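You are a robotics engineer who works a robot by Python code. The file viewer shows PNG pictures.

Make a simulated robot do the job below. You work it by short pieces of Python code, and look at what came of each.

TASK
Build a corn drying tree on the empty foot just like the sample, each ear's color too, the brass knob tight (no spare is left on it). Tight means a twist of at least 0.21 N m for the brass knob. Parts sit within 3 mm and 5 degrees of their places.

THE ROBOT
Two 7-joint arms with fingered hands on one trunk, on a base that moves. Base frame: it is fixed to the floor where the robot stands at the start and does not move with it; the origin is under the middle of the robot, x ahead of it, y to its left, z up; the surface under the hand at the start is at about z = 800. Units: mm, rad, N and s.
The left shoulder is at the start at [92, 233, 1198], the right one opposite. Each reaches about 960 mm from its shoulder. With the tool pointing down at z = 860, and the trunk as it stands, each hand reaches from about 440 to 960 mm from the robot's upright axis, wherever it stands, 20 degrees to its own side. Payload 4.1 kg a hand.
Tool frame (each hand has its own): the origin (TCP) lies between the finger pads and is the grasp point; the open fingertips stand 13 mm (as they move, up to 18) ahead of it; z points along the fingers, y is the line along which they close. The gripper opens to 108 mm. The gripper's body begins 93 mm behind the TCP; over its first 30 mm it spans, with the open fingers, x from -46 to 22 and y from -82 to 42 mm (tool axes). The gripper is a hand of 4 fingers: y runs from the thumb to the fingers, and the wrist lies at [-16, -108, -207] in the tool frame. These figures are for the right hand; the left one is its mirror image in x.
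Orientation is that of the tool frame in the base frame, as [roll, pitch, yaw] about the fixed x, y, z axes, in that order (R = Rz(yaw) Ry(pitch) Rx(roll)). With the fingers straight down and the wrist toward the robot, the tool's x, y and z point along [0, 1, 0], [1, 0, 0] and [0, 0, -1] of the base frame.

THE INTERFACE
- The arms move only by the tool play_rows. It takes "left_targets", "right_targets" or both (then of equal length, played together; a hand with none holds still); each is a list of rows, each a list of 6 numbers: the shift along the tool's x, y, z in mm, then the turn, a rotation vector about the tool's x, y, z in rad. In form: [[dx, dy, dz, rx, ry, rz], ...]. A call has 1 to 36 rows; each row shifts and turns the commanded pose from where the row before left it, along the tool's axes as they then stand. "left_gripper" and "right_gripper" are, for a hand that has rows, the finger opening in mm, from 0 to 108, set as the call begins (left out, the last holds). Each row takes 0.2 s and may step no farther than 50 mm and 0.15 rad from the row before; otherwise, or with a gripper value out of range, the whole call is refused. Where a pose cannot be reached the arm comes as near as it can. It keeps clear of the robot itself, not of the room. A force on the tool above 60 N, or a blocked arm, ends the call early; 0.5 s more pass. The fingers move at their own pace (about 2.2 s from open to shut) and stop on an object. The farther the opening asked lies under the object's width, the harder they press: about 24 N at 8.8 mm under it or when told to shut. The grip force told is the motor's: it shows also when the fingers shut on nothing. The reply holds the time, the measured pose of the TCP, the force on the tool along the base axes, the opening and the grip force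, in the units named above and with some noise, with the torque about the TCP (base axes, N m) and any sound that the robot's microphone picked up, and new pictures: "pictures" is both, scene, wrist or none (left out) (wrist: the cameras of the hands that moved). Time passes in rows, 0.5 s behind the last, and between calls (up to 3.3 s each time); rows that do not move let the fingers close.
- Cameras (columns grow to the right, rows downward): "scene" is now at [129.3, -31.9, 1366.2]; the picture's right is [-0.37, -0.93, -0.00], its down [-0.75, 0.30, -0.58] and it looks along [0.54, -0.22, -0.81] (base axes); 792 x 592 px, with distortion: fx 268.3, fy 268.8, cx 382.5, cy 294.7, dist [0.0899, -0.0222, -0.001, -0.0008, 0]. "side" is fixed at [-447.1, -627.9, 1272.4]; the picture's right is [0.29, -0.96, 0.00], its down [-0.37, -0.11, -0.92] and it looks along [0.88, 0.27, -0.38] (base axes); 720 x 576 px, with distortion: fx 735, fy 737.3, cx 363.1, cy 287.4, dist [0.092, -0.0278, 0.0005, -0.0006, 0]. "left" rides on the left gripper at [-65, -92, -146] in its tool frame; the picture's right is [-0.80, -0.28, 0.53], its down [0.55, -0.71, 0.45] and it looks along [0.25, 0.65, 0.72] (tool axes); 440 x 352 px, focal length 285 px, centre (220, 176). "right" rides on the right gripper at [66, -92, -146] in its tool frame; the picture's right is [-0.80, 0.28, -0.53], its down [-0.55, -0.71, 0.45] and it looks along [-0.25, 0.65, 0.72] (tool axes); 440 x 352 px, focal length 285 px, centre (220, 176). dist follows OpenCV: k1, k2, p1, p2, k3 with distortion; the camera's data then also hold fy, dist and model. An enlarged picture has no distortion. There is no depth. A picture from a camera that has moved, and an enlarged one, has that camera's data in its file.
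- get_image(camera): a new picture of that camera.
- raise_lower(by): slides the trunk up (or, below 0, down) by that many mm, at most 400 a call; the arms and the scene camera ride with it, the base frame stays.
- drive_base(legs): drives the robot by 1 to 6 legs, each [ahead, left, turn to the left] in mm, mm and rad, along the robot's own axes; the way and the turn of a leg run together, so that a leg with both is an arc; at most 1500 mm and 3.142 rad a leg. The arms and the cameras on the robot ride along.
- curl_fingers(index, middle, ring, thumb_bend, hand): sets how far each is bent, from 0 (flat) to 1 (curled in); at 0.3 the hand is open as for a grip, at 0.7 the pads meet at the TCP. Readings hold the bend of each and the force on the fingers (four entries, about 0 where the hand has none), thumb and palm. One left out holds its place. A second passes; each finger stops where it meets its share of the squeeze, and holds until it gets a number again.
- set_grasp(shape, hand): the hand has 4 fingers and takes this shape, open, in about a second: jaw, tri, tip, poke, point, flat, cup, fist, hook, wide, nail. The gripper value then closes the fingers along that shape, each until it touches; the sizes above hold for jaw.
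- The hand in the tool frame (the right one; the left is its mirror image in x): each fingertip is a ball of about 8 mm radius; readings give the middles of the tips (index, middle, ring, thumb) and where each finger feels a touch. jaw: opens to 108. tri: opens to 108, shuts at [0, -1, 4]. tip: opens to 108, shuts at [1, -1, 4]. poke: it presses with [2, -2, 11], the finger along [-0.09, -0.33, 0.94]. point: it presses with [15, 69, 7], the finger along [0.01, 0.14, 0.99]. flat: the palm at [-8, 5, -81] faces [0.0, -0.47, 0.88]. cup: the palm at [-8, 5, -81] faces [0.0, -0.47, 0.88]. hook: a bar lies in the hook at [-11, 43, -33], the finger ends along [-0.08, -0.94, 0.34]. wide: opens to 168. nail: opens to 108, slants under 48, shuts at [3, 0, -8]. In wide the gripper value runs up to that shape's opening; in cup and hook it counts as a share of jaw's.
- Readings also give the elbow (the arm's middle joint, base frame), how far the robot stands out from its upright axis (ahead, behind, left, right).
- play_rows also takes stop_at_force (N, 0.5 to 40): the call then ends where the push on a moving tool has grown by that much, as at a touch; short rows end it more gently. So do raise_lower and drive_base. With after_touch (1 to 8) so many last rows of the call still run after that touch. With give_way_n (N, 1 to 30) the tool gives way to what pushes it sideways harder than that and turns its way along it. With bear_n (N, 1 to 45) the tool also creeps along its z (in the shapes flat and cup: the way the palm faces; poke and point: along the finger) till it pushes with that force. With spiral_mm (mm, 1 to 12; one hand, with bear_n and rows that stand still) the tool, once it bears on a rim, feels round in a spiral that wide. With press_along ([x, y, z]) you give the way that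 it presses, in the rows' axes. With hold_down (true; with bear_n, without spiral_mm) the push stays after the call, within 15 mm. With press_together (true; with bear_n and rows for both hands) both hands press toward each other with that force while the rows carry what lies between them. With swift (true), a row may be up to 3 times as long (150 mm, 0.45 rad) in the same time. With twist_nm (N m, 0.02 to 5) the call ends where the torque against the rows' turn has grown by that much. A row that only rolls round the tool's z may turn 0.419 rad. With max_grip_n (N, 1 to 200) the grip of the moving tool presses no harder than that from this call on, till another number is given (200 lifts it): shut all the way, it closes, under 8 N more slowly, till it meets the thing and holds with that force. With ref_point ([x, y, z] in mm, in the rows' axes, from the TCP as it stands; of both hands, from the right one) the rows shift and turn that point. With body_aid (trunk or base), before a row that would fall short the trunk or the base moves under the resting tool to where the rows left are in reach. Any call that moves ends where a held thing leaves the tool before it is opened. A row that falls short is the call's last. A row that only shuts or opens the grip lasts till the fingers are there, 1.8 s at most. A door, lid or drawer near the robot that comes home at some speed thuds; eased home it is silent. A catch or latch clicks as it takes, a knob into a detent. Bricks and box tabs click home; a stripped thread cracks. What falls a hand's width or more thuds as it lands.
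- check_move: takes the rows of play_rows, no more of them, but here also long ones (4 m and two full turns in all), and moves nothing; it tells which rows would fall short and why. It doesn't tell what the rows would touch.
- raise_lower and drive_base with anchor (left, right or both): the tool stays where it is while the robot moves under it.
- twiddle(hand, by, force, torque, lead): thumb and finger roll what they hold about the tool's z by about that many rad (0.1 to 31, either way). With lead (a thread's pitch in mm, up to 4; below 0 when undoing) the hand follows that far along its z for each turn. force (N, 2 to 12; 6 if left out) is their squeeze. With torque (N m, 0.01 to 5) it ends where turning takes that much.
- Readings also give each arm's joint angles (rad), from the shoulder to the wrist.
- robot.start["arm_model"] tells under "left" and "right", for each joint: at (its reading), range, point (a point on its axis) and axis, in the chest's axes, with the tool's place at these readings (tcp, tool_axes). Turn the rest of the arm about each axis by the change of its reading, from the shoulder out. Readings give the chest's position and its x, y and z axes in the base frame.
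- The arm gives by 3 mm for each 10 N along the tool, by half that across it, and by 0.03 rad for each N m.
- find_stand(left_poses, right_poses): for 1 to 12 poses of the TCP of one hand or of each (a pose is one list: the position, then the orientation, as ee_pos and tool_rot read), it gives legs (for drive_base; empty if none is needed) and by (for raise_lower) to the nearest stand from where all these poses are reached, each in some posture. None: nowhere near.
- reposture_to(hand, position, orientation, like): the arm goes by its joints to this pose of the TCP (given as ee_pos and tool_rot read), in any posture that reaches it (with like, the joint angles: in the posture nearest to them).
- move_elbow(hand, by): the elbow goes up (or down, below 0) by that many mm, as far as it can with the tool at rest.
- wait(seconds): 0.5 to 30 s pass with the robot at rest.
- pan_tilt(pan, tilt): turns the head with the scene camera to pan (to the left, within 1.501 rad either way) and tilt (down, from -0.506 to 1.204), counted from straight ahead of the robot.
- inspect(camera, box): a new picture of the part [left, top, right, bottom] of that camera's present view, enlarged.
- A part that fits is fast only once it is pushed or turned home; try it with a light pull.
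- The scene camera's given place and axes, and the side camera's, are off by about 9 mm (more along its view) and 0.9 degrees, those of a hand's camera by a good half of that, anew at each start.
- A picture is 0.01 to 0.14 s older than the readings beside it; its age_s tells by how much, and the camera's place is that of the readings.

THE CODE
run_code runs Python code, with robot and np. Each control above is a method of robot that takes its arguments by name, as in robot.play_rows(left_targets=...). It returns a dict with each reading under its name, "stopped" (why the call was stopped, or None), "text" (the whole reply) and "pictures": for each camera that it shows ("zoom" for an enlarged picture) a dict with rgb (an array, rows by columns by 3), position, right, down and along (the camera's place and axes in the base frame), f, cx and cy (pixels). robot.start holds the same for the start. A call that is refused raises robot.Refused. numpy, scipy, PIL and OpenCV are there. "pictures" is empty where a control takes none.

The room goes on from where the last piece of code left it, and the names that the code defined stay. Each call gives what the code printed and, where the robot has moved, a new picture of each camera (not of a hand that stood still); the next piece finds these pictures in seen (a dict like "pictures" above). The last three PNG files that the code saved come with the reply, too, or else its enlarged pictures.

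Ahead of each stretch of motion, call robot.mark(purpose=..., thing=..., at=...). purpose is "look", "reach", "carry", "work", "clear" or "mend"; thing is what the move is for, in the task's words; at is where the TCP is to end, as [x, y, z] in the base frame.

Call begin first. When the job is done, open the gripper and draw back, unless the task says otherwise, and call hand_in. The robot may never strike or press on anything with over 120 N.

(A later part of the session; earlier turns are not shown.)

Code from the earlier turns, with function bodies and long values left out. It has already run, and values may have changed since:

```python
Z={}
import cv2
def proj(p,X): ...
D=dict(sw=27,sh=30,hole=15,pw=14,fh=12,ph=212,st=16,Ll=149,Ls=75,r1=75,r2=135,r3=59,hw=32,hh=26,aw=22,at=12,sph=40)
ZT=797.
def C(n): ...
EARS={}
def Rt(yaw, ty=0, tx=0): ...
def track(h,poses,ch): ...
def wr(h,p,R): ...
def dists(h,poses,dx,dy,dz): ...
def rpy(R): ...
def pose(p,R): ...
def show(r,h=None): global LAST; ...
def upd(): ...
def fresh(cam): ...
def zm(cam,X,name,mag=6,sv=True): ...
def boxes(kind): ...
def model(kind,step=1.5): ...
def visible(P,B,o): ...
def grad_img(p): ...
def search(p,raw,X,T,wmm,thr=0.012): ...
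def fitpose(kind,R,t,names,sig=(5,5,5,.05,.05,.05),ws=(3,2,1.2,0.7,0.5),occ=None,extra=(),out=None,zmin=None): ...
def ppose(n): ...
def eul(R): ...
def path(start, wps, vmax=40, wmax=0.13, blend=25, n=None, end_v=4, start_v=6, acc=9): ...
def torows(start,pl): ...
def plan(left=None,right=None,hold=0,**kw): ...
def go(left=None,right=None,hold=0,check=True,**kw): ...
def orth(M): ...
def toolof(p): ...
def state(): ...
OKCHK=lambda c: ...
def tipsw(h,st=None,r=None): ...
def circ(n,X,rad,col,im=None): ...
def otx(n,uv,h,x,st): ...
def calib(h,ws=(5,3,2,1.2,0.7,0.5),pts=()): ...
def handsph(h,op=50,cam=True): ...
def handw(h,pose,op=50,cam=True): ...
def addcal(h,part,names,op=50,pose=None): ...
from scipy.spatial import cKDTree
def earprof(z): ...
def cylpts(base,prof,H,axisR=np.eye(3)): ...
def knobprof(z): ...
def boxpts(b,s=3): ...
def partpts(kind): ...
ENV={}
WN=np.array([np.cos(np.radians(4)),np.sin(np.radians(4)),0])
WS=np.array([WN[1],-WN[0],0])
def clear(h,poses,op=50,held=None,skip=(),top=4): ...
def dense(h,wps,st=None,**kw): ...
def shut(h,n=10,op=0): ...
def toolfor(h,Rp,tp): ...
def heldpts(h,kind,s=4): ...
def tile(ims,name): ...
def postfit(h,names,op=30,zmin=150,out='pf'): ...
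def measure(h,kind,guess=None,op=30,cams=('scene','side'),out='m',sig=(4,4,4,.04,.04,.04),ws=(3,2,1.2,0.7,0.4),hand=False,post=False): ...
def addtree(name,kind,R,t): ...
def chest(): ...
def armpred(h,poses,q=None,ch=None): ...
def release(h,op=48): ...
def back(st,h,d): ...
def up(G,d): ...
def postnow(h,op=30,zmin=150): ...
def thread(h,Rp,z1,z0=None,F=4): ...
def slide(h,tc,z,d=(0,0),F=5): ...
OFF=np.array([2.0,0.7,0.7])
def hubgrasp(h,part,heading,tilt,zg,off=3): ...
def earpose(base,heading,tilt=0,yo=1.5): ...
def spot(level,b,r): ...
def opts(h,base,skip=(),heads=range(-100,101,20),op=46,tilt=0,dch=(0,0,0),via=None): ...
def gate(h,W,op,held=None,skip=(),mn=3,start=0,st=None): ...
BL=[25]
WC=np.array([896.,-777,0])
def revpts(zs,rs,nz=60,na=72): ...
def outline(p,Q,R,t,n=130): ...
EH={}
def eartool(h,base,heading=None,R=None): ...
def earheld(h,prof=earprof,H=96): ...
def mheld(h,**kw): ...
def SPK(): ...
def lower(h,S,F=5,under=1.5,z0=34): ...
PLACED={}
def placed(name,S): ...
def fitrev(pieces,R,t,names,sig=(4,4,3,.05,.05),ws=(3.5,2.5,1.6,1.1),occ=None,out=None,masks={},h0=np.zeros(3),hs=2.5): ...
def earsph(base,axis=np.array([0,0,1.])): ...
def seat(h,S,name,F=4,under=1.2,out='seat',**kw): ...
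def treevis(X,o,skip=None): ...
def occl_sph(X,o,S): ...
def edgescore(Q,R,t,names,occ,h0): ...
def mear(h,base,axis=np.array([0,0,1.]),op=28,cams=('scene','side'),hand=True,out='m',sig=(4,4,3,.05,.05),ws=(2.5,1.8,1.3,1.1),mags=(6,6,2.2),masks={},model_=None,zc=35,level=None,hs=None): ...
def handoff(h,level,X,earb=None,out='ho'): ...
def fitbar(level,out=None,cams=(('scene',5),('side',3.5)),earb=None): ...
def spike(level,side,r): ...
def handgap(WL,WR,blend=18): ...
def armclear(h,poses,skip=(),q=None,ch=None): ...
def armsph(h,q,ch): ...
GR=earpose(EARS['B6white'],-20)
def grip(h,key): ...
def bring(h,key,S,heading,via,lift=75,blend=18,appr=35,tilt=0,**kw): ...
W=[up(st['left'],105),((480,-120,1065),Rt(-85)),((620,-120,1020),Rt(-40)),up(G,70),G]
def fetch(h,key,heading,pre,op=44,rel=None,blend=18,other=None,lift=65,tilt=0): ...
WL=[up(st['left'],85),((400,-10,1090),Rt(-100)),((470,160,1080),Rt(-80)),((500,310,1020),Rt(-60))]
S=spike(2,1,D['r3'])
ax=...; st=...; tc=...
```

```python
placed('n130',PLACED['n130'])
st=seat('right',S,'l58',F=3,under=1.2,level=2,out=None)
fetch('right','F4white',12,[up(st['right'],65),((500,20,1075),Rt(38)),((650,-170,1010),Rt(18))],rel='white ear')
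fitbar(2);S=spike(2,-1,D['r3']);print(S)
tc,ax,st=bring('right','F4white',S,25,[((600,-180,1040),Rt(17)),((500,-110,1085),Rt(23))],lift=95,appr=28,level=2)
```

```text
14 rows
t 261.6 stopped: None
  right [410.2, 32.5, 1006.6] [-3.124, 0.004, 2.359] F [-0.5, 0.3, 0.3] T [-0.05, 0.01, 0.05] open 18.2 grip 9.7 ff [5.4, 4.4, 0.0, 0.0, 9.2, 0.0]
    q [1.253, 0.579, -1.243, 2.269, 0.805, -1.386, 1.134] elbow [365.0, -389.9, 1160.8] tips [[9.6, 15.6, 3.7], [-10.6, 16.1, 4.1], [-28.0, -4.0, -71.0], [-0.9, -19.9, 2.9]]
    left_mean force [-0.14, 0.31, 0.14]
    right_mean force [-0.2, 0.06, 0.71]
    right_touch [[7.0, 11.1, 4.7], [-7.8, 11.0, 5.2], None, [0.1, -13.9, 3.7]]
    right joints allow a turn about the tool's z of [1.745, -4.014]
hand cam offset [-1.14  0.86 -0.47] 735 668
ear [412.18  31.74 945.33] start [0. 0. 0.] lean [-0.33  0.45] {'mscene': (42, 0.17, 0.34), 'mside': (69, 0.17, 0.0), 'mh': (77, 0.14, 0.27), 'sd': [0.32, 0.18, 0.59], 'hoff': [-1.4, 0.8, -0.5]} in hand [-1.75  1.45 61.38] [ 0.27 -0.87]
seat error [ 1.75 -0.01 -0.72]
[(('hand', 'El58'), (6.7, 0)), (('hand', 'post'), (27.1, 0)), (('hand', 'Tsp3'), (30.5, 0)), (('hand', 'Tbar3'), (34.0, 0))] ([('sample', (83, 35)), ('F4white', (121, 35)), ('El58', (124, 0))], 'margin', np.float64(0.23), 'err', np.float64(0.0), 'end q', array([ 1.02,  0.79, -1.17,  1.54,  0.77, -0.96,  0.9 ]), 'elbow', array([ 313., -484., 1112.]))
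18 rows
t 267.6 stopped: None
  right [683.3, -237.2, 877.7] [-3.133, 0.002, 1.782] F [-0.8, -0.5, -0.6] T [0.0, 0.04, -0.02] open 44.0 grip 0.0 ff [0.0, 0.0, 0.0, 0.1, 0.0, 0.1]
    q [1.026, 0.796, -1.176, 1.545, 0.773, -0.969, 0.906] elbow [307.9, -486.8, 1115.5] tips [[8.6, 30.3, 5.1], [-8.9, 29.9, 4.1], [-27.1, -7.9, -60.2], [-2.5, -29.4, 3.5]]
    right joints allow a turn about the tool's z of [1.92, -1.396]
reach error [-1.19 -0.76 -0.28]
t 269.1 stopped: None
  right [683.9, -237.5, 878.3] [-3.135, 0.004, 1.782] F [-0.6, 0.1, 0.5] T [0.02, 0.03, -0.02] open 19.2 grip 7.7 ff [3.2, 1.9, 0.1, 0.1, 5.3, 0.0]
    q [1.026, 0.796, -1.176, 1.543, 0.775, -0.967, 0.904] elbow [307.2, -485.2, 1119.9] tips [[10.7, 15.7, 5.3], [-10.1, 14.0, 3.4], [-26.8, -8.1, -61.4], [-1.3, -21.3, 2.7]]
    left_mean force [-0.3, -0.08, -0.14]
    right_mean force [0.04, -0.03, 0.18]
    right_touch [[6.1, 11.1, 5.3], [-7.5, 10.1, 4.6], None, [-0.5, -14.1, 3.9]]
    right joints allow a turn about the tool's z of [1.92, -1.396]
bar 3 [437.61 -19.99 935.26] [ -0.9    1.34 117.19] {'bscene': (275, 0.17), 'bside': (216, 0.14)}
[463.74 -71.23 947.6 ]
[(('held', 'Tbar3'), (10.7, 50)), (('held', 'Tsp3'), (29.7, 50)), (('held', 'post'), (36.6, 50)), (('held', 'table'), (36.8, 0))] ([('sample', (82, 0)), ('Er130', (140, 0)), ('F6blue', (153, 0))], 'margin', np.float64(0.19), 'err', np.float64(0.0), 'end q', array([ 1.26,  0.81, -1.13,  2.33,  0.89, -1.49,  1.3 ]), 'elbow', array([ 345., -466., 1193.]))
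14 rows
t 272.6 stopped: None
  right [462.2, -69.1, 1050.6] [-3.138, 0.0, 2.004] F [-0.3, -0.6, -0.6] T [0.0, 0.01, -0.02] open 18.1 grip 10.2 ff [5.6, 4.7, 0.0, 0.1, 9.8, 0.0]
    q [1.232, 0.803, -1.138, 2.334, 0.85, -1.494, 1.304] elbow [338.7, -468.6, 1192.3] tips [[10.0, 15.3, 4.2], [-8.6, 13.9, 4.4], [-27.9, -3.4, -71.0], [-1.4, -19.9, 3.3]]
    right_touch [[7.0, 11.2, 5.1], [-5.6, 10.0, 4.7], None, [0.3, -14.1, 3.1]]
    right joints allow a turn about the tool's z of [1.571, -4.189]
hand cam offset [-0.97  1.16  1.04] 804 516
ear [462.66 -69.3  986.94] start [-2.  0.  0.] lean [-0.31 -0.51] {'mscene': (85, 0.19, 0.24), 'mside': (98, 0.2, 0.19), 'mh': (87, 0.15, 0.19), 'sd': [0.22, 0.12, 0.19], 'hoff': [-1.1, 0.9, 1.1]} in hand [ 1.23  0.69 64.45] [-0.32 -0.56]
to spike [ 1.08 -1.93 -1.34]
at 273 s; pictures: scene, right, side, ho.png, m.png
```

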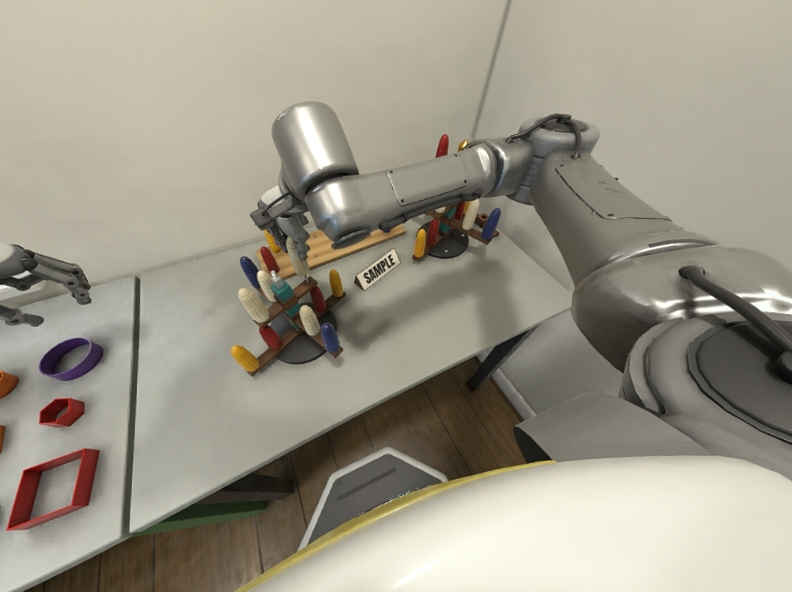

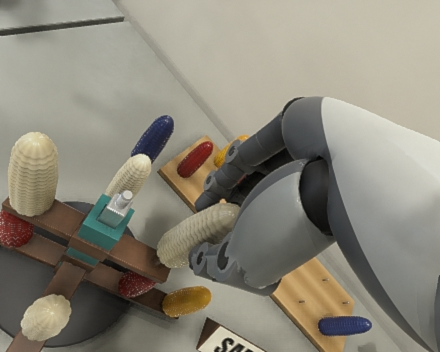

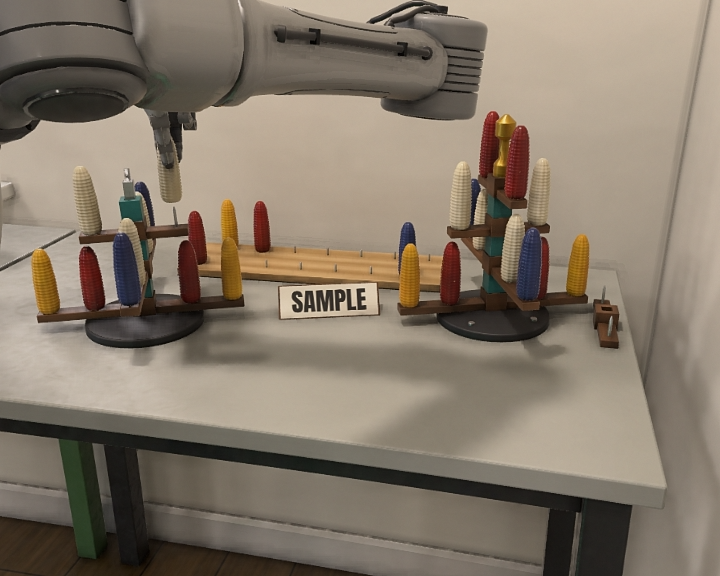

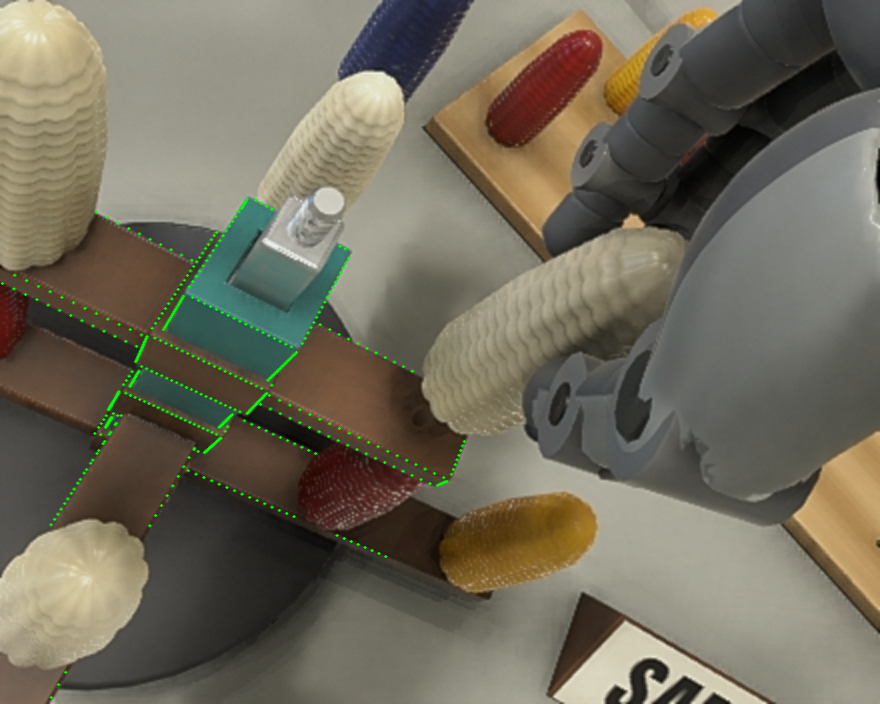

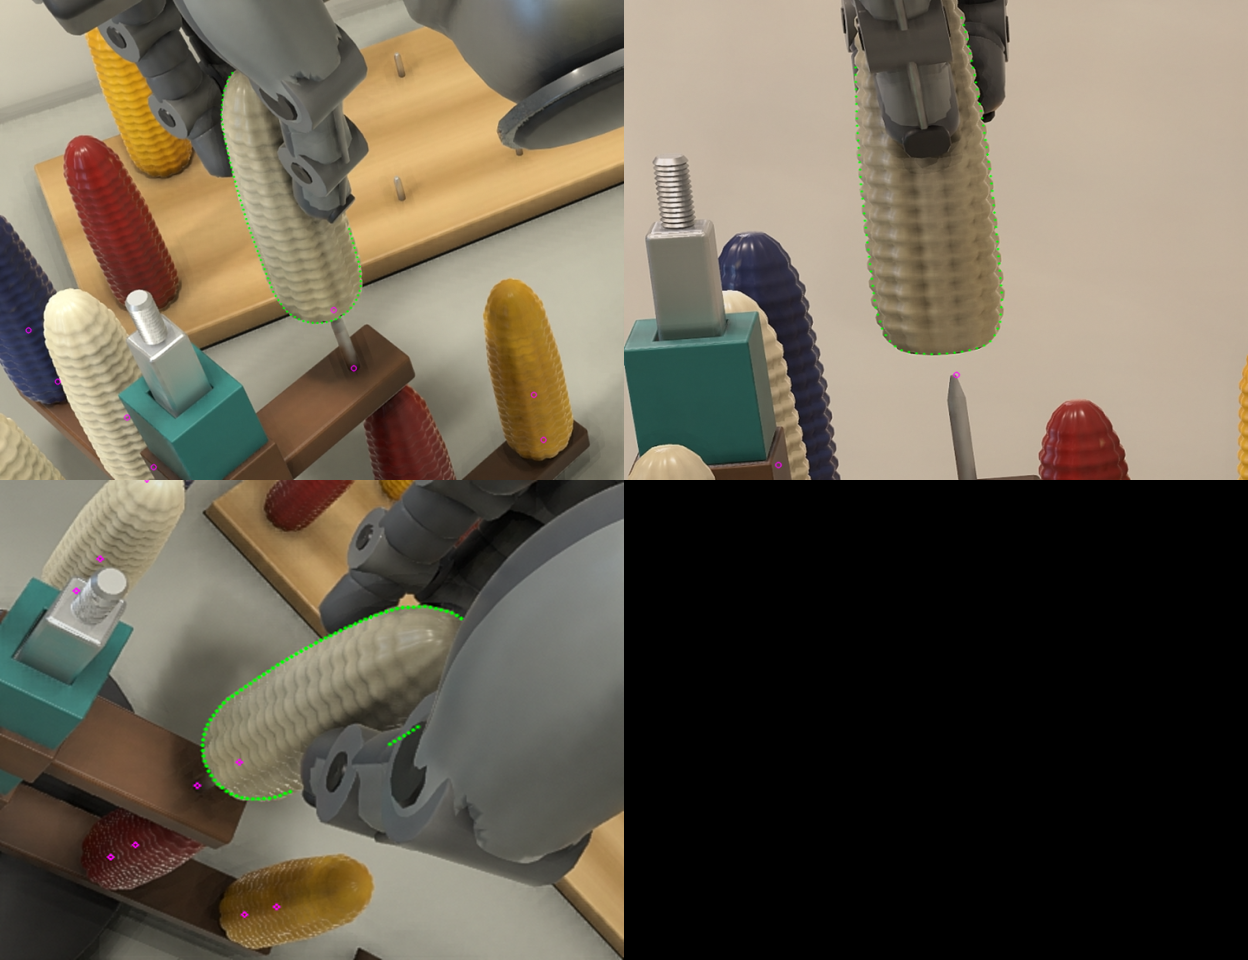

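```python
import inspect as _i
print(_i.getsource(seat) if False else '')
print(S, EH['right'] if 'right' in EH else None)
st=seat('right',S,'r58',F=3,under=2,level=2)
```

```text
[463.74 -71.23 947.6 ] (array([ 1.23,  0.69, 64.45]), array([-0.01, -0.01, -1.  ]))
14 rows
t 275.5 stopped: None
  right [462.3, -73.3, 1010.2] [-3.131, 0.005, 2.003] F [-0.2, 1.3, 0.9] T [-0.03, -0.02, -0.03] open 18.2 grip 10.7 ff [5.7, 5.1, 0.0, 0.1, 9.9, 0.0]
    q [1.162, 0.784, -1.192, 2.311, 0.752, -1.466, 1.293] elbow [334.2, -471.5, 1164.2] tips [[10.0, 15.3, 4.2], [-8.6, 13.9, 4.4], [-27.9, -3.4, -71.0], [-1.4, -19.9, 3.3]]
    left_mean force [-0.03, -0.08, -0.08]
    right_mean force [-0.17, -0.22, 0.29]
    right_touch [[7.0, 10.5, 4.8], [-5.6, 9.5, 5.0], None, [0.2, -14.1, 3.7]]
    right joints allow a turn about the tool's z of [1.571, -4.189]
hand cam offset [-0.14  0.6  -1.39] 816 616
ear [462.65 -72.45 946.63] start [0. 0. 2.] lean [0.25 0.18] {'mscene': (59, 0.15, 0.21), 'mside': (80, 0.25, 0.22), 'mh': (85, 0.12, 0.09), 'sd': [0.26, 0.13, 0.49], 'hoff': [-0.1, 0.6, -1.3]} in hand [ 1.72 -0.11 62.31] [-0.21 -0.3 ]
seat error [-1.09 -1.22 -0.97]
at 276 s; pictures: scene, right, side, ho.png, seat.png
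```

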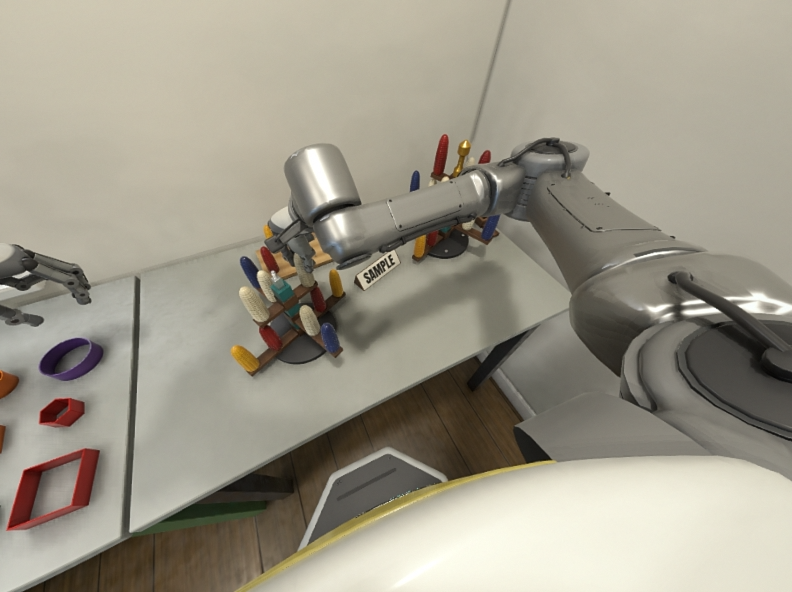

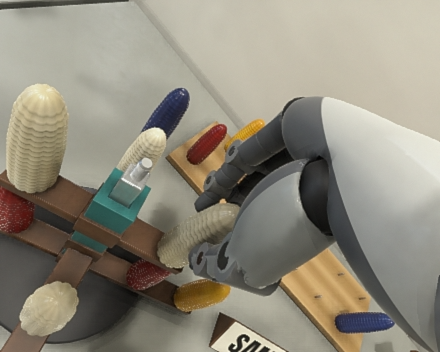

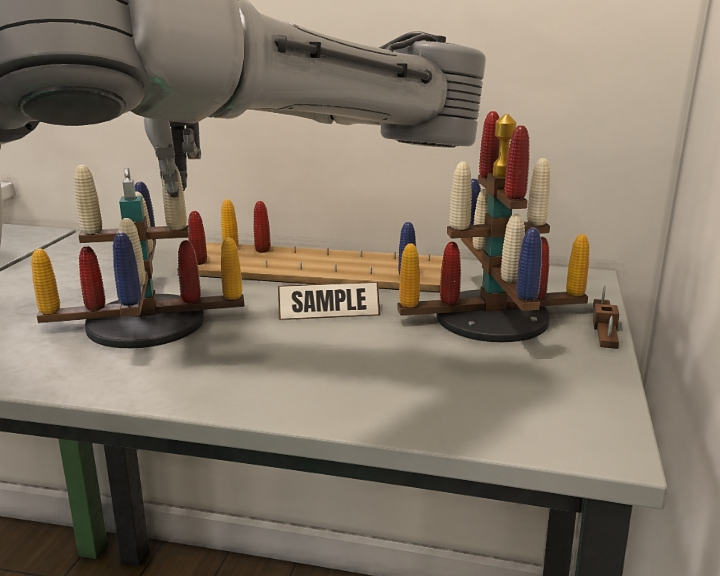

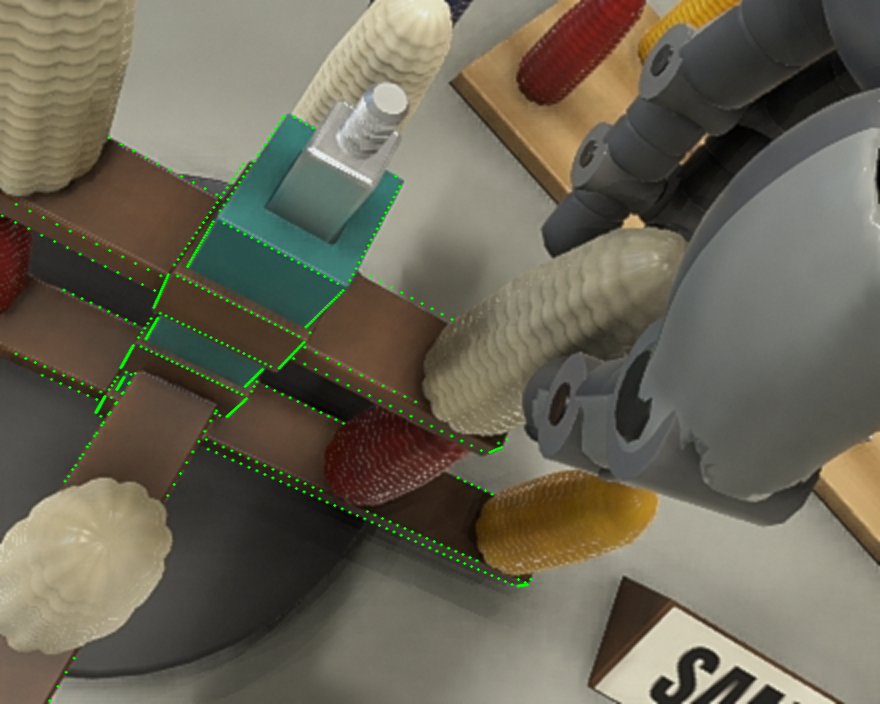

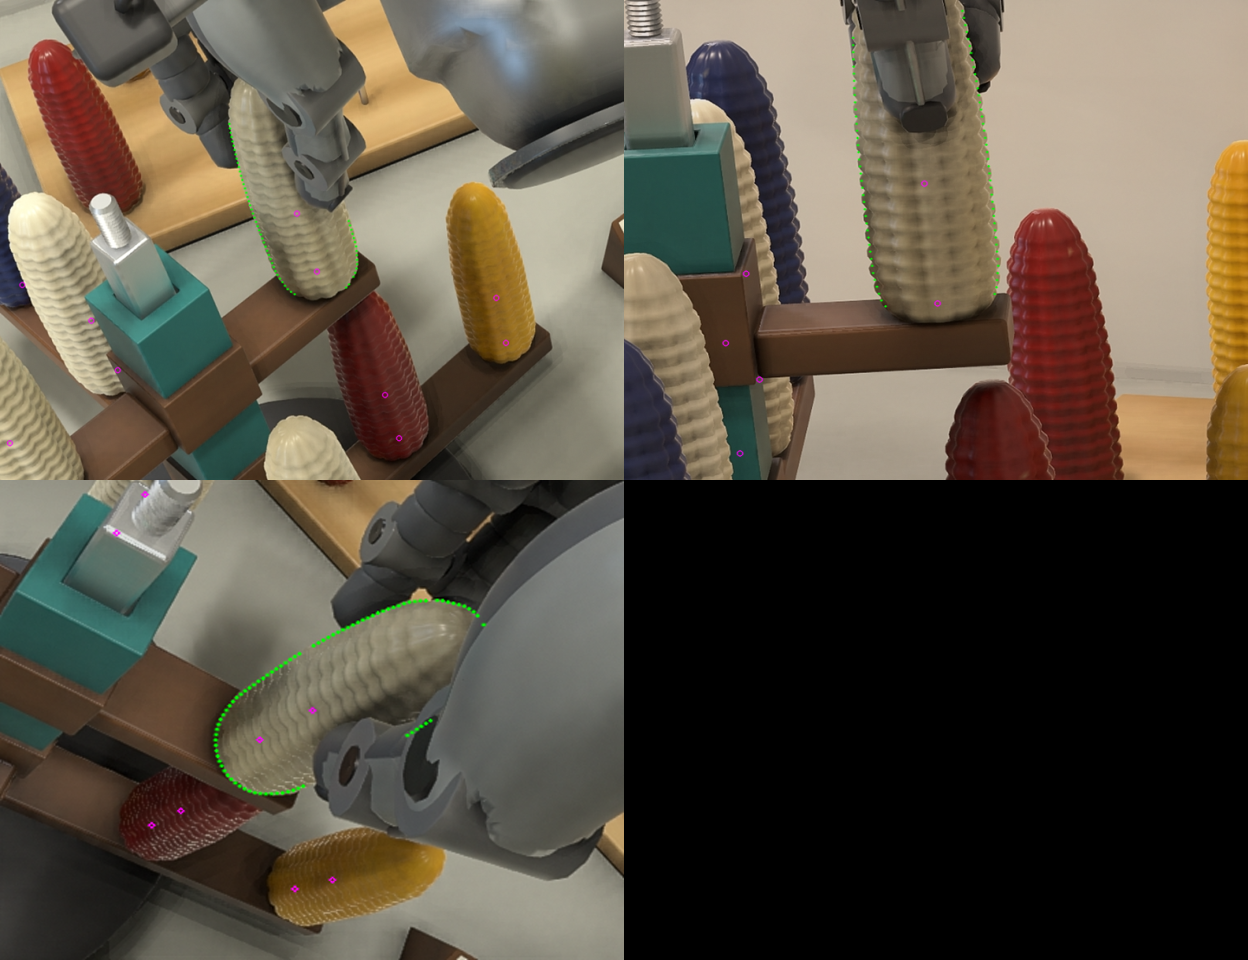

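```python
import inspect as _i
upd()
for c in('scene','side'):fresh(c)
zm('side',np.array([619.7,-680.2,815]),'s2side',6,False)
zm('scene',np.array([619.7,-680.2,815]),'s2scene',6,False)
def mk(n,pts,col=(0,255,0)):
    im=np.ascontiguousarray(Z[n]['rgb']).copy()
    for u,v in proj(C(n),np.array(pts)):cv2.circle(im,(int(round(u)),int(round(v))),1,col,-1)
    return im
Rp,tp=ppose('S2');P=partpts('s')[::7]@Rp.T+tp
kb=np.array([745,-538,ZT]);KP=cylpts(kb,knobprof,85)[::5]
ims=[mk('s2side',P),Z['s2scene']['rgb'],mk('kr',KP),mk('kl',KP),mk('k1',KP)]
print([i.shape for i in ims])
from PIL import Image
def mont(ims,name,w=600,cols=3):
    h=int(w*0.8);rows=(len(ims)+cols-1)//cols;M=Image.new('RGB',(w*cols,h*rows))
    for i,a in enumerate(ims):
        I=Image.fromarray(np.asarray(a));s=min(w/I.width,h/I.height);M.paste(I.resize((int(I.width*s),int(I.height*s)),Image.LANCZOS),(w*(i%cols),h*(i//cols)))
    M.save(name)
mont(ims,'a.png')
```

```text
[(579, 720, 3), (588, 792, 3), (352, 440, 3), (352, 440, 3), (588, 792, 3)]
at 276 s; pictures: a.png
```

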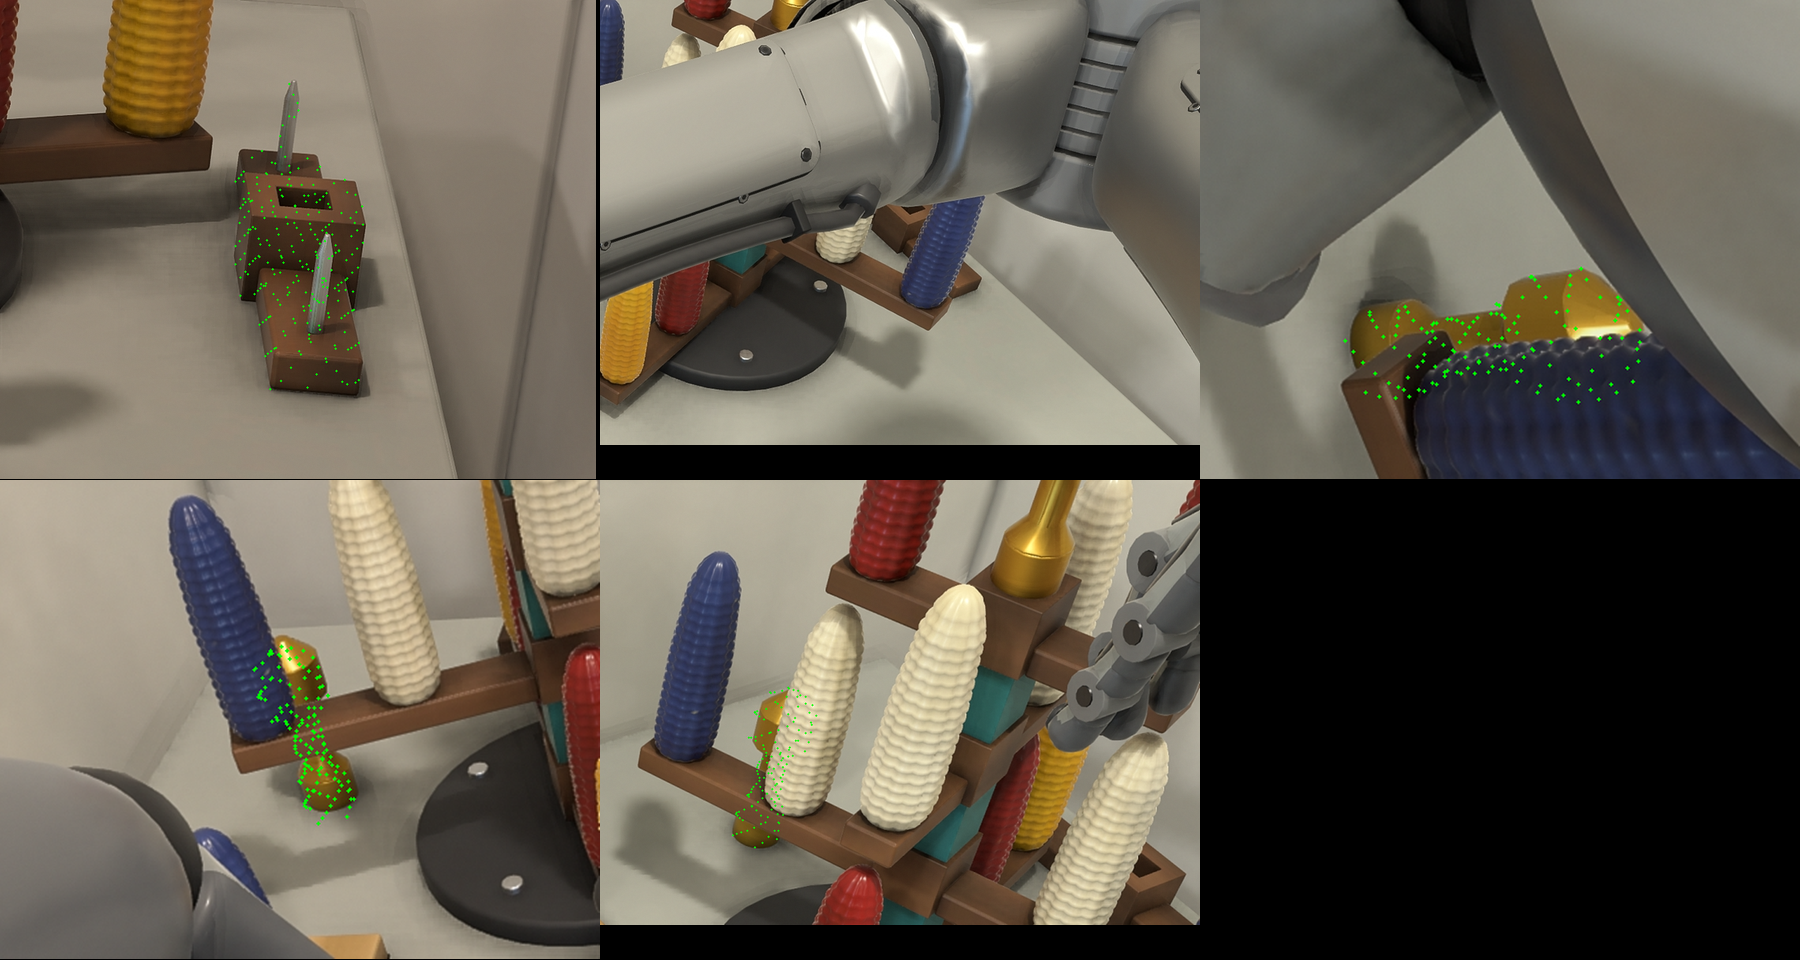

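```python
st=state();print(st['right'][0],chest())
for hd,tl,tx in[(4.5,0,0),(4.5,0,10),(4.5,0,-10),(4.5,-8,0),(4.5,8,0)]:
    R=Rt(hd,tl,tx);G=(np.array([619.7,-680.2,ZT+25.5])-OFF+1.0*R[:,1],R)
    print(hd,tl,tx,clear('right',[up(G,z) for z in(200,150,100,60,30,10,0)],46,skip=('S2',)),clear('right',[G],46)[:2])
print(ENV['sample'].min(0),ENV['sample'].max(0),WC,WS,WN)
R=Rt(4.5);G=(np.array([619.7,-680.2,ZT+25.5])-OFF+1.0*R[:,1],R)
W=[up(st['right'],70),((450,-300,1100),Rt(15)),((470,-600,1080),Rt(4.5)),((590,-690,1010),R),up(G,90),G]
BL[0]=25
try:gate('right',W,46,skip=('S2','Er58'))
except Exception as e:print(e)
print(robot.check_move(**plan(right=W,blend=25))['text'])
```

```text
[ 463.95  -73.42 1008.94] [ -80.3  -49.2 1230.3]
4.5 0 0 [(('hand', 'sample'), (5.0, 6)), (('hand', 'table'), (10.3, 6)), (('hand', 'rwall'), (50.3, 0)), (('hand', 'knob'), (127.1, 6))] [(('hand', 'S2'), (-0.6, 0)), (('hand', 'sample'), (5.0, 0))]
4.5 0 10 [(('hand', 'sample'), (4.5, 6)), (('hand', 'table'), (6.0, 6)), (('hand', 'rwall'), (50.7, 6)), (('hand', 'knob'), (123.6, 5))] [(('hand', 'S2'), (-4.9, 0)), (('hand', 'sample'), (4.5, 0))]
4.5 0 -10 [(('hand', 'table'), (5.2, 6)), (('hand', 'sample'), (6.2, 6)), (('hand', 'rwall'), (50.0, 0)), (('hand', 'knob'), (131.5, 6))] [(('hand', 'S2'), (-5.5, 0)), (('hand', 'table'), (5.2, 0))]
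4.5 -8 0 [(('hand', 'sample'), (-3.7, 6)), (('hand', 'table'), (10.2, 6)), (('hand', 'rwall'), (77.9, 0)), (('hand', 'knob'), (122.9, 5))] [(('hand', 'sample'), (-3.7, 0)), (('hand', 'S2'), (-0.6, 0))]
4.5 8 0 [(('hand', 'sample'), (5.7, 6)), (('hand', 'table'), (9.9, 6)), (('hand', 'rwall'), (21.7, 6)), (('hand', 'knob'), (131.4, 5))] [(('hand', 'S2'), (-1.0, 0)), (('hand', 'sample'), (5.7, 0))]
[ 465.99 -654.21  818.3 ] [ 739.97 -380.23 1104.  ] [ 896. -777.    0.] [ 0.07 -1.    0.  ] [1.   0.07 0.  ]
[(('hand', 'sample'), (5.0, 117)), (('hand', 'table'), (10.3, 117)), (('hand', 'Tbar3'), (36.1, 0)), (('hand', 'Tsp3'), (37.3, 0))] ([('rwall', (39, 45)), ('sample', (54, 58)), ('Er58', (125, 0))], 'margin', np.float64(0.03), 'err', np.float64(0.0), 'end q', array([ 0.76,  1.18, -0.96,  1.05,  1.58, -0.63, -0.15]), 'elbow', array([ 200., -605., 1145.]))
every row is in reach
right fingertips at the last pose, as now bent (base frame): [[633.0, -670.0, 823.0], [634.0, -689.0, 823.0], [618.0, -709.0, 898.0], [599.0, -684.0, 824.0]]
at 276 s; pictures: scene, side
```

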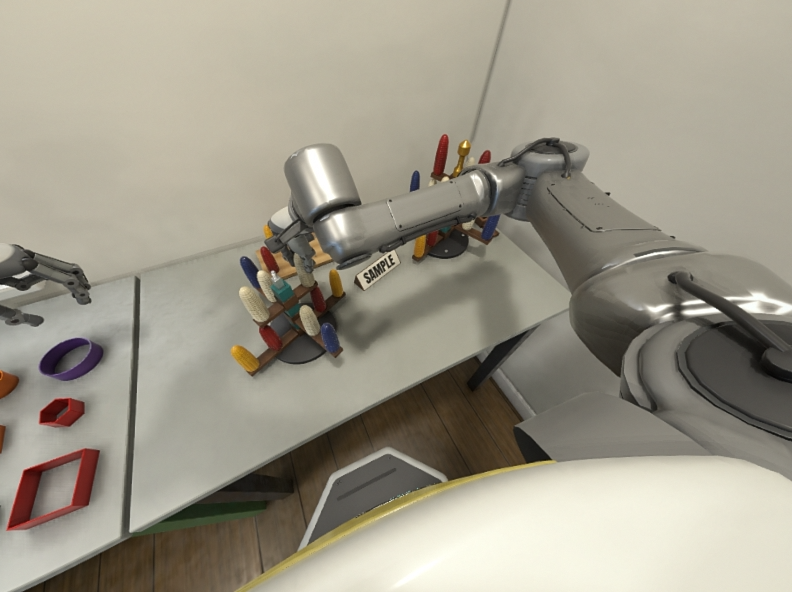

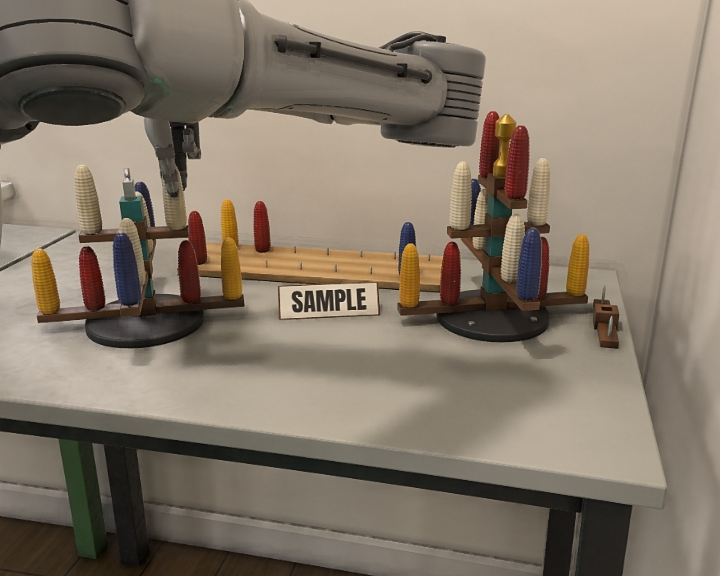

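```python
R=Rt(4.5)
T=cKDTree(ENV['S2']);Ts=cKDTree(ENV['sample'])
for op in(38,42,46,50):
  for yo in(-1,1,3):
    G=(np.array([619.7,-680.2,ZT+26])-OFF+yo*R[:,1]-1.5*R[:,0],R)
    Hs=handw('right',G,op);d,i=T.query(Hs[:,:3]);d-=Hs[:,3];j=d.argmin();d2,i2=Ts.query(Hs[:,:3]);d2-=Hs[:,3];j2=d2.argmin()
    print(op,yo,round(d[j],1),handsph('right',op)[j].round(),((ENV['S2'][i[j]]-[619.7,-680.2,ZT])@R).round(),'| sample',round(d2[j2],1),handsph('right',op)[j2].round(),ENV['sample'][i2[j2]].round())
dd=dense('right',W,blend=25);A=armpred('right',dd[::6])
for a,p in zip(A,dd[::6]):print(p[0].round(),a[0],round(a[2],2),a[3][3].round())
print([j['range'] for j in robot.start['arm_model']['right']['joints']] if 'joints' in robot.start['arm_model']['right'] else robot.start['arm_model']['right'])
```

```text
38 -1 -0.1 [-10.  27.   5.   8.] [-13.  16. -21.] | sample 7.0 [10. 35. -7. 10.] [ 654. -654.  829.]
38 1 -0.2 [ -3. -27.   5.  10.] [ -5. -29. -11.] | sample 6.7 [10. 35. -7. 10.] [ 654. -654.  829.]
38 3 -0.2 [ -3. -27.   5.  10.] [ -5. -26. -11.] | sample 6.6 [10. 35. -7. 10.] [ 654. -654.  829.]
42 -1 -0.2 [ -3. -29.   5.  10.] [ -5. -32. -11.] | sample 6.8 [10. 37. -7. 10.] [ 654. -654.  829.]
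42 1 -0.1 [ -3. -29.   5.  10.] [ -5. -29. -11.] | sample 6.6 [10. 37. -7. 10.] [ 654. -654.  829.]
42 3 -0.2 [ -3. -29.   5.  10.] [ -5. -29. -11.] | sample 6.7 [10. 34. -3.  9.] [ 654. -654.  829.]
46 -1 -0.2 [ -3. -31.   5.  10.] [ -5. -35. -11.] | sample 6.6 [10. 38. -7. 10.] [ 654. -654.  829.]
46 1 -0.2 [ -3. -31.   5.  10.] [ -5. -32. -11.] | sample 6.6 [10. 38. -7. 10.] [ 654. -654.  829.]
46 3 -0.1 [ -3. -31.   5.  10.] [ -5. -29. -11.] | sample 6.6 [10. 36. -3.  9.] [ 654. -654.  829.]
50 -1 -0.1 [ -3. -33.   5.  10.] [ -5. -35. -11.] | sample 6.6 [10. 40. -7. 10.] [ 654. -654.  829.]
50 1 -0.2 [ -3. -33.   5.  10.] [ -5. -35. -11.] | sample 6.6 [10. 38. -3.  9.] [ 654. -654.  829.]
50 3 -0.2 [ -3. -33.   5.  10.] [ -5. -32. -11.] | sample 6.8 [10. 38. -3.  9.] [ 654. -654.  829.]
[ 464.  -73. 1017.] [ 1.18  0.79 -1.18  2.31  0.78 -1.47  1.29] 0.2 [ 339. -467. 1168.]
[ 464.  -74. 1065.] [ 1.26  0.81 -1.11  2.33  0.91 -1.51  1.29] 0.19 [ 345. -466. 1201.]
[ 461. -114. 1083.] [ 1.24  0.92 -1.05  2.38  0.97 -1.5   1.28] 0.13 [ 325. -501. 1215.]
[ 459. -161. 1087.] [ 1.19  1.05 -1.    2.43  1.   -1.47  1.25] 0.08 [ 293. -542. 1223.]
[ 456. -209. 1092.] [ 1.14  1.18 -0.95  2.47  1.04 -1.41  1.21] 0.05 [ 255. -579. 1233.]
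[ 453. -256. 1096.] [ 1.08  1.32 -0.9   2.48  1.08 -1.34  1.15] 0.03 [ 212. -610. 1248.]
[ 451. -304. 1099.] [ 1.01  1.46 -0.85  2.48  1.13 -1.24  1.09] 0.04 [ 165. -634. 1267.]
[ 453. -352. 1097.] [ 0.93  1.58 -0.82  2.44  1.16 -1.12  1.01] 0.07 [ 123. -648. 1285.]
[ 457. -399. 1093.] [ 0.86  1.69 -0.81  2.39  1.21 -1.01  0.92] 0.13 [  88. -655. 1304.]
[ 460. -447. 1090.] [ 0.81  1.78 -0.82  2.32  1.26 -0.9   0.83] 0.19 [  61. -656. 1323.]
[ 463. -495. 1087.] [ 0.77  1.84 -0.84  2.24  1.33 -0.81  0.72] 0.28 [  42. -654. 1337.]
[ 466. -542. 1084.] [ 0.74  1.88 -0.86  2.14  1.42 -0.74  0.6 ] 0.37 [  31. -653. 1346.]
[ 470. -590. 1080.] [ 0.73  1.9  -0.88  2.03  1.52 -0.7   0.46] 0.48 [  28. -652. 1349.]
[ 499. -622. 1063.] [ 0.74  1.8  -0.88  1.88  1.56 -0.73  0.35] 0.64 [  53. -657. 1322.]
[ 534. -648. 1043.] [ 0.77  1.68 -0.88  1.7   1.57 -0.78  0.23] 0.82 [  86. -658. 1289.]
[ 569. -674. 1022.] [ 0.81  1.55 -0.88  1.49  1.6  -0.82  0.09] 1.02 [ 123. -651. 1258.]
[ 596. -688.  989.] [ 0.83  1.43 -0.89  1.32  1.6  -0.82 -0.01] 1.13 [ 155. -640. 1230.]
[ 610. -684.  944.] [ 0.82  1.35 -0.92  1.25  1.57 -0.77 -0.03] 1.22 [ 173. -630. 1204.]
[ 619. -681.  897.] [ 0.79  1.27 -0.93  1.17  1.56 -0.72 -0.07] 1.13 [ 187. -620. 1177.]
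[ 619. -681.  849.] [ 0.76  1.2  -0.94  1.08  1.56 -0.66 -0.12] 1.05 [ 196. -609. 1151.]
{'at': [0.21939, 2.55987, -0.8491, 2.4665, 0.43284, -0.07103, 1.77832], 'range': [[-1.15192, 2.96706], [-0.40143, 2.56563], [-2.56563, 2.56563], [0.03491, 2.51327], [-2.86234, 2.86234], [-2.00713, 2.00713], [-3.00197, 3.00197]], 'point': [[66.1, -164.0, 0.7], [70.9, -237.5, 1.4], [54.7, -301.0, 95.7], [41.2, -467.5, 307.6], [120.0, -485.5, 232.7], [303.8, -456.6, 91.1], [337.1, -456.7, 47.3]], 'axis': [[-0.001, -0.9549, 0.2968], [-0.9753, -0.0646, -0.211], [-0.1411, -0.5529, 0.8212], [0.6201, 0.5973, 0.5086], [0.5925, 0.0685, -0.8027], [0.7786, 0.2071, 0.5923], [0.6056, -0.001, -0.7957]], 'slides': [False, False, False, False, False, False, False], 'tcp': [413.0, -440.7, -115.4], 'tool_axes': [[-0.0002, 1.0, -0.0015], [1.0, 0.0002, 0.0048], [0.0048, -0.0015, -1.0]], 'ax': array([[-0.  , -0.95,  0.3 ],
       [-0.98, -0.06, -0.21],
       [-0.14, -0.55,  0.82],
       [ 0.62,  0.6 ,  0.51],
       [ 0.59,  0.07, -0.8 ],
       [ 0.78,  0.21,  0.59],
       [ 0.61, -0.  , -0.8 ]]), 'pt': array([[  66.1, -164. ,    0.7],
       [  70.9, -237.5,    1.4],
       [  54.7, -301. ,   95.7],
       [  41.2, -467.5,  307.6],
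       [ 120. , -485.5,  232.7],
       [ 303.8, -456.6,   91.1],
       [ 337.1, -456.7,   47.3]]), 'q0': array([ 0.22,  2.56, -0.85,  2.47,  0.43, -0.07,  1.78]), 'rg': array([[-1.15,  2.97],
       [-0.4 ,  2.57],
       [-2.57,  2.57],
       [ 0.03,  2.51],
       [-2.86,  2.86],
       [-2.01,  2.01],
       [-3.  ,  3.  ]]), 'R0': array([[-0.,  1.,  0.],
       [ 1.,  0., -0.],
       [-0.,  0., -1.]]), 't0': array([ 413. , -440.7, -115.4])}
at 276 s; pictures: none, as the robot has not moved
```

```python
h='right';st=state()
R=Rt(4.5);G=(np.array([619.7,-680.2,ZT+26])-OFF+1.0*R[:,1]-1.5*R[:,0],R)
W=[up(st[h],65),((465,-300,1085),Rt(20)),((490,-610,1060),Rt(6)),((600,-684,975),R),up(G,100),up(G,50)]
BL[0]=25
gate(h,W,48,skip=('S2','Er58'))
robot.mark(purpose='clear',thing='white ear',at=W[0][0].tolist());release(h,48)
robot.mark(purpose='reach',thing='short bar',at=G[0].tolist())
r=go(right=W,blend=25)
upd();st=state()
for c in('scene','side'):fresh(c)
zm('side',np.array([619.7,-680.2,840]),'mside',6,False);zm('right',np.array([619.7,-680.2,815]),'mh',2,False);zm('scene',np.array([619.7,-680.2,815]),'mscene',6,False)
Hs=handw(h,st[h],48)[:,:3]+OFF
mont([mk('mside',np.r_[P,Hs]),mk('mh',P),mk('mscene',P)],'a.png')
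```

```text
[(('hand', 'sample'), (-4.5, 65)), (('hand', 'Tbar3'), (36.8, 0)), (('hand', 'Tsp3'), (37.7, 0)), (('hand', 'post'), (42.9, 0))] ([('rwall', (42, 45)), ('sample', (59, 53)), ('Er58', (125, 0))], 'margin', np.float64(0.07), 'err', np.float64(0.0), 'end q', array([ 0.79,  1.24, -0.97,  1.13,  1.58, -0.68, -0.1 ]), 'elbow', array([ 192., -615., 1169.]))
Traceback (most recent call last):
  File "code87", line 5, in <module>
    gate(h,W,48,skip=('S2','Er58'))
    ~~~~^^^^^^^^^^^^^^^^^^^^^^^^^^^
  File "code44", line 4, in gate
    assert c[0][1][0]>mn and a[0][0][1][0]>10 and a[4]<2,'too tight'
           ^^^^^^^^^^^^^^^^^^^^^^^^^^^^^^^^^^^^^^^^^^^^^
AssertionError: too tight
at 276 s; pictures: none, as the robot has not moved
```

```python
W=[up(st[h],65),((455,-300,1085),Rt(20)),((455,-600,1080),Rt(6)),((560,-692,1025),R),up(G,110),up(G,50)]
BL[0]=25
dd=dense(h,W,blend=25);print(clear(h,dd[:-12],48,skip=('S2','Er58')))
gate(h,W,48,skip=('S2','Er58'),mn=6)
robot.mark(purpose='clear',thing='white ear',at=W[0][0].tolist());release(h,48)
robot.mark(purpose='reach',thing='short bar',at=G[0].tolist())
r=go(right=W,blend=25)
upd();st=state()
for c in('scene','side'):fresh(c)
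zm('side',np.array([619.7,-680.2,840]),'mside',6,False);zm('right',np.array([619.7,-680.2,815]),'mh',2,False);zm('scene',np.array([619.7,-680.2,815]),'mscene',6,False)
Hs=handw(h,st[h],48)[:,:3]+OFF
mont([mk('mside',np.r_[P,Hs]),mk('mh',P),mk('mscene',P)],'a.png')
```

```text
[(('hand', 'sample'), (27.8, 65)), (('hand', 'Tbar3'), (36.8, 0)), (('hand', 'Tsp3'), (37.7, 0)), (('hand', 'post'), (42.9, 0))]
[(('hand', 'sample'), (11.0, 111)), (('hand', 'Tbar3'), (36.8, 0)), (('hand', 'Tsp3'), (37.7, 0)), (('hand', 'post'), (42.9, 0))] ([('rwall', (35, 45)), ('sample', (60, 55)), ('Er58', (125, 0))], 'margin', np.float64(0.05), 'err', np.float64(0.0), 'end q', array([ 0.81,  1.26, -0.98,  1.14,  1.59, -0.68, -0.09]), 'elbow', array([ 191., -617., 1175.]))
26 rows
t 283.3 stopped: None
  right [620.0, -682.7, 877.7] [-3.14, 0.0, 1.651] F [-0.1, -0.8, 0.6] T [0.03, 0.01, -0.04] open 47.7 grip 0.0 ff [0.0, 0.0, 0.0, 0.0, 0.0, 0.0]
    q [0.81, 1.251, -0.984, 1.131, 1.588, -0.674, -0.096] elbow [190.0, -617.3, 1172.3] tips [[9.3, 32.1, 5.1], [-8.8, 32.5, 3.8], [-27.1, -7.9, -60.0], [-3.2, -32.5, 3.0]]
    right joints allow a turn about the tool's z of [0.0, -0.349]
at 283 s; pictures: scene, right, side, a.png
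```

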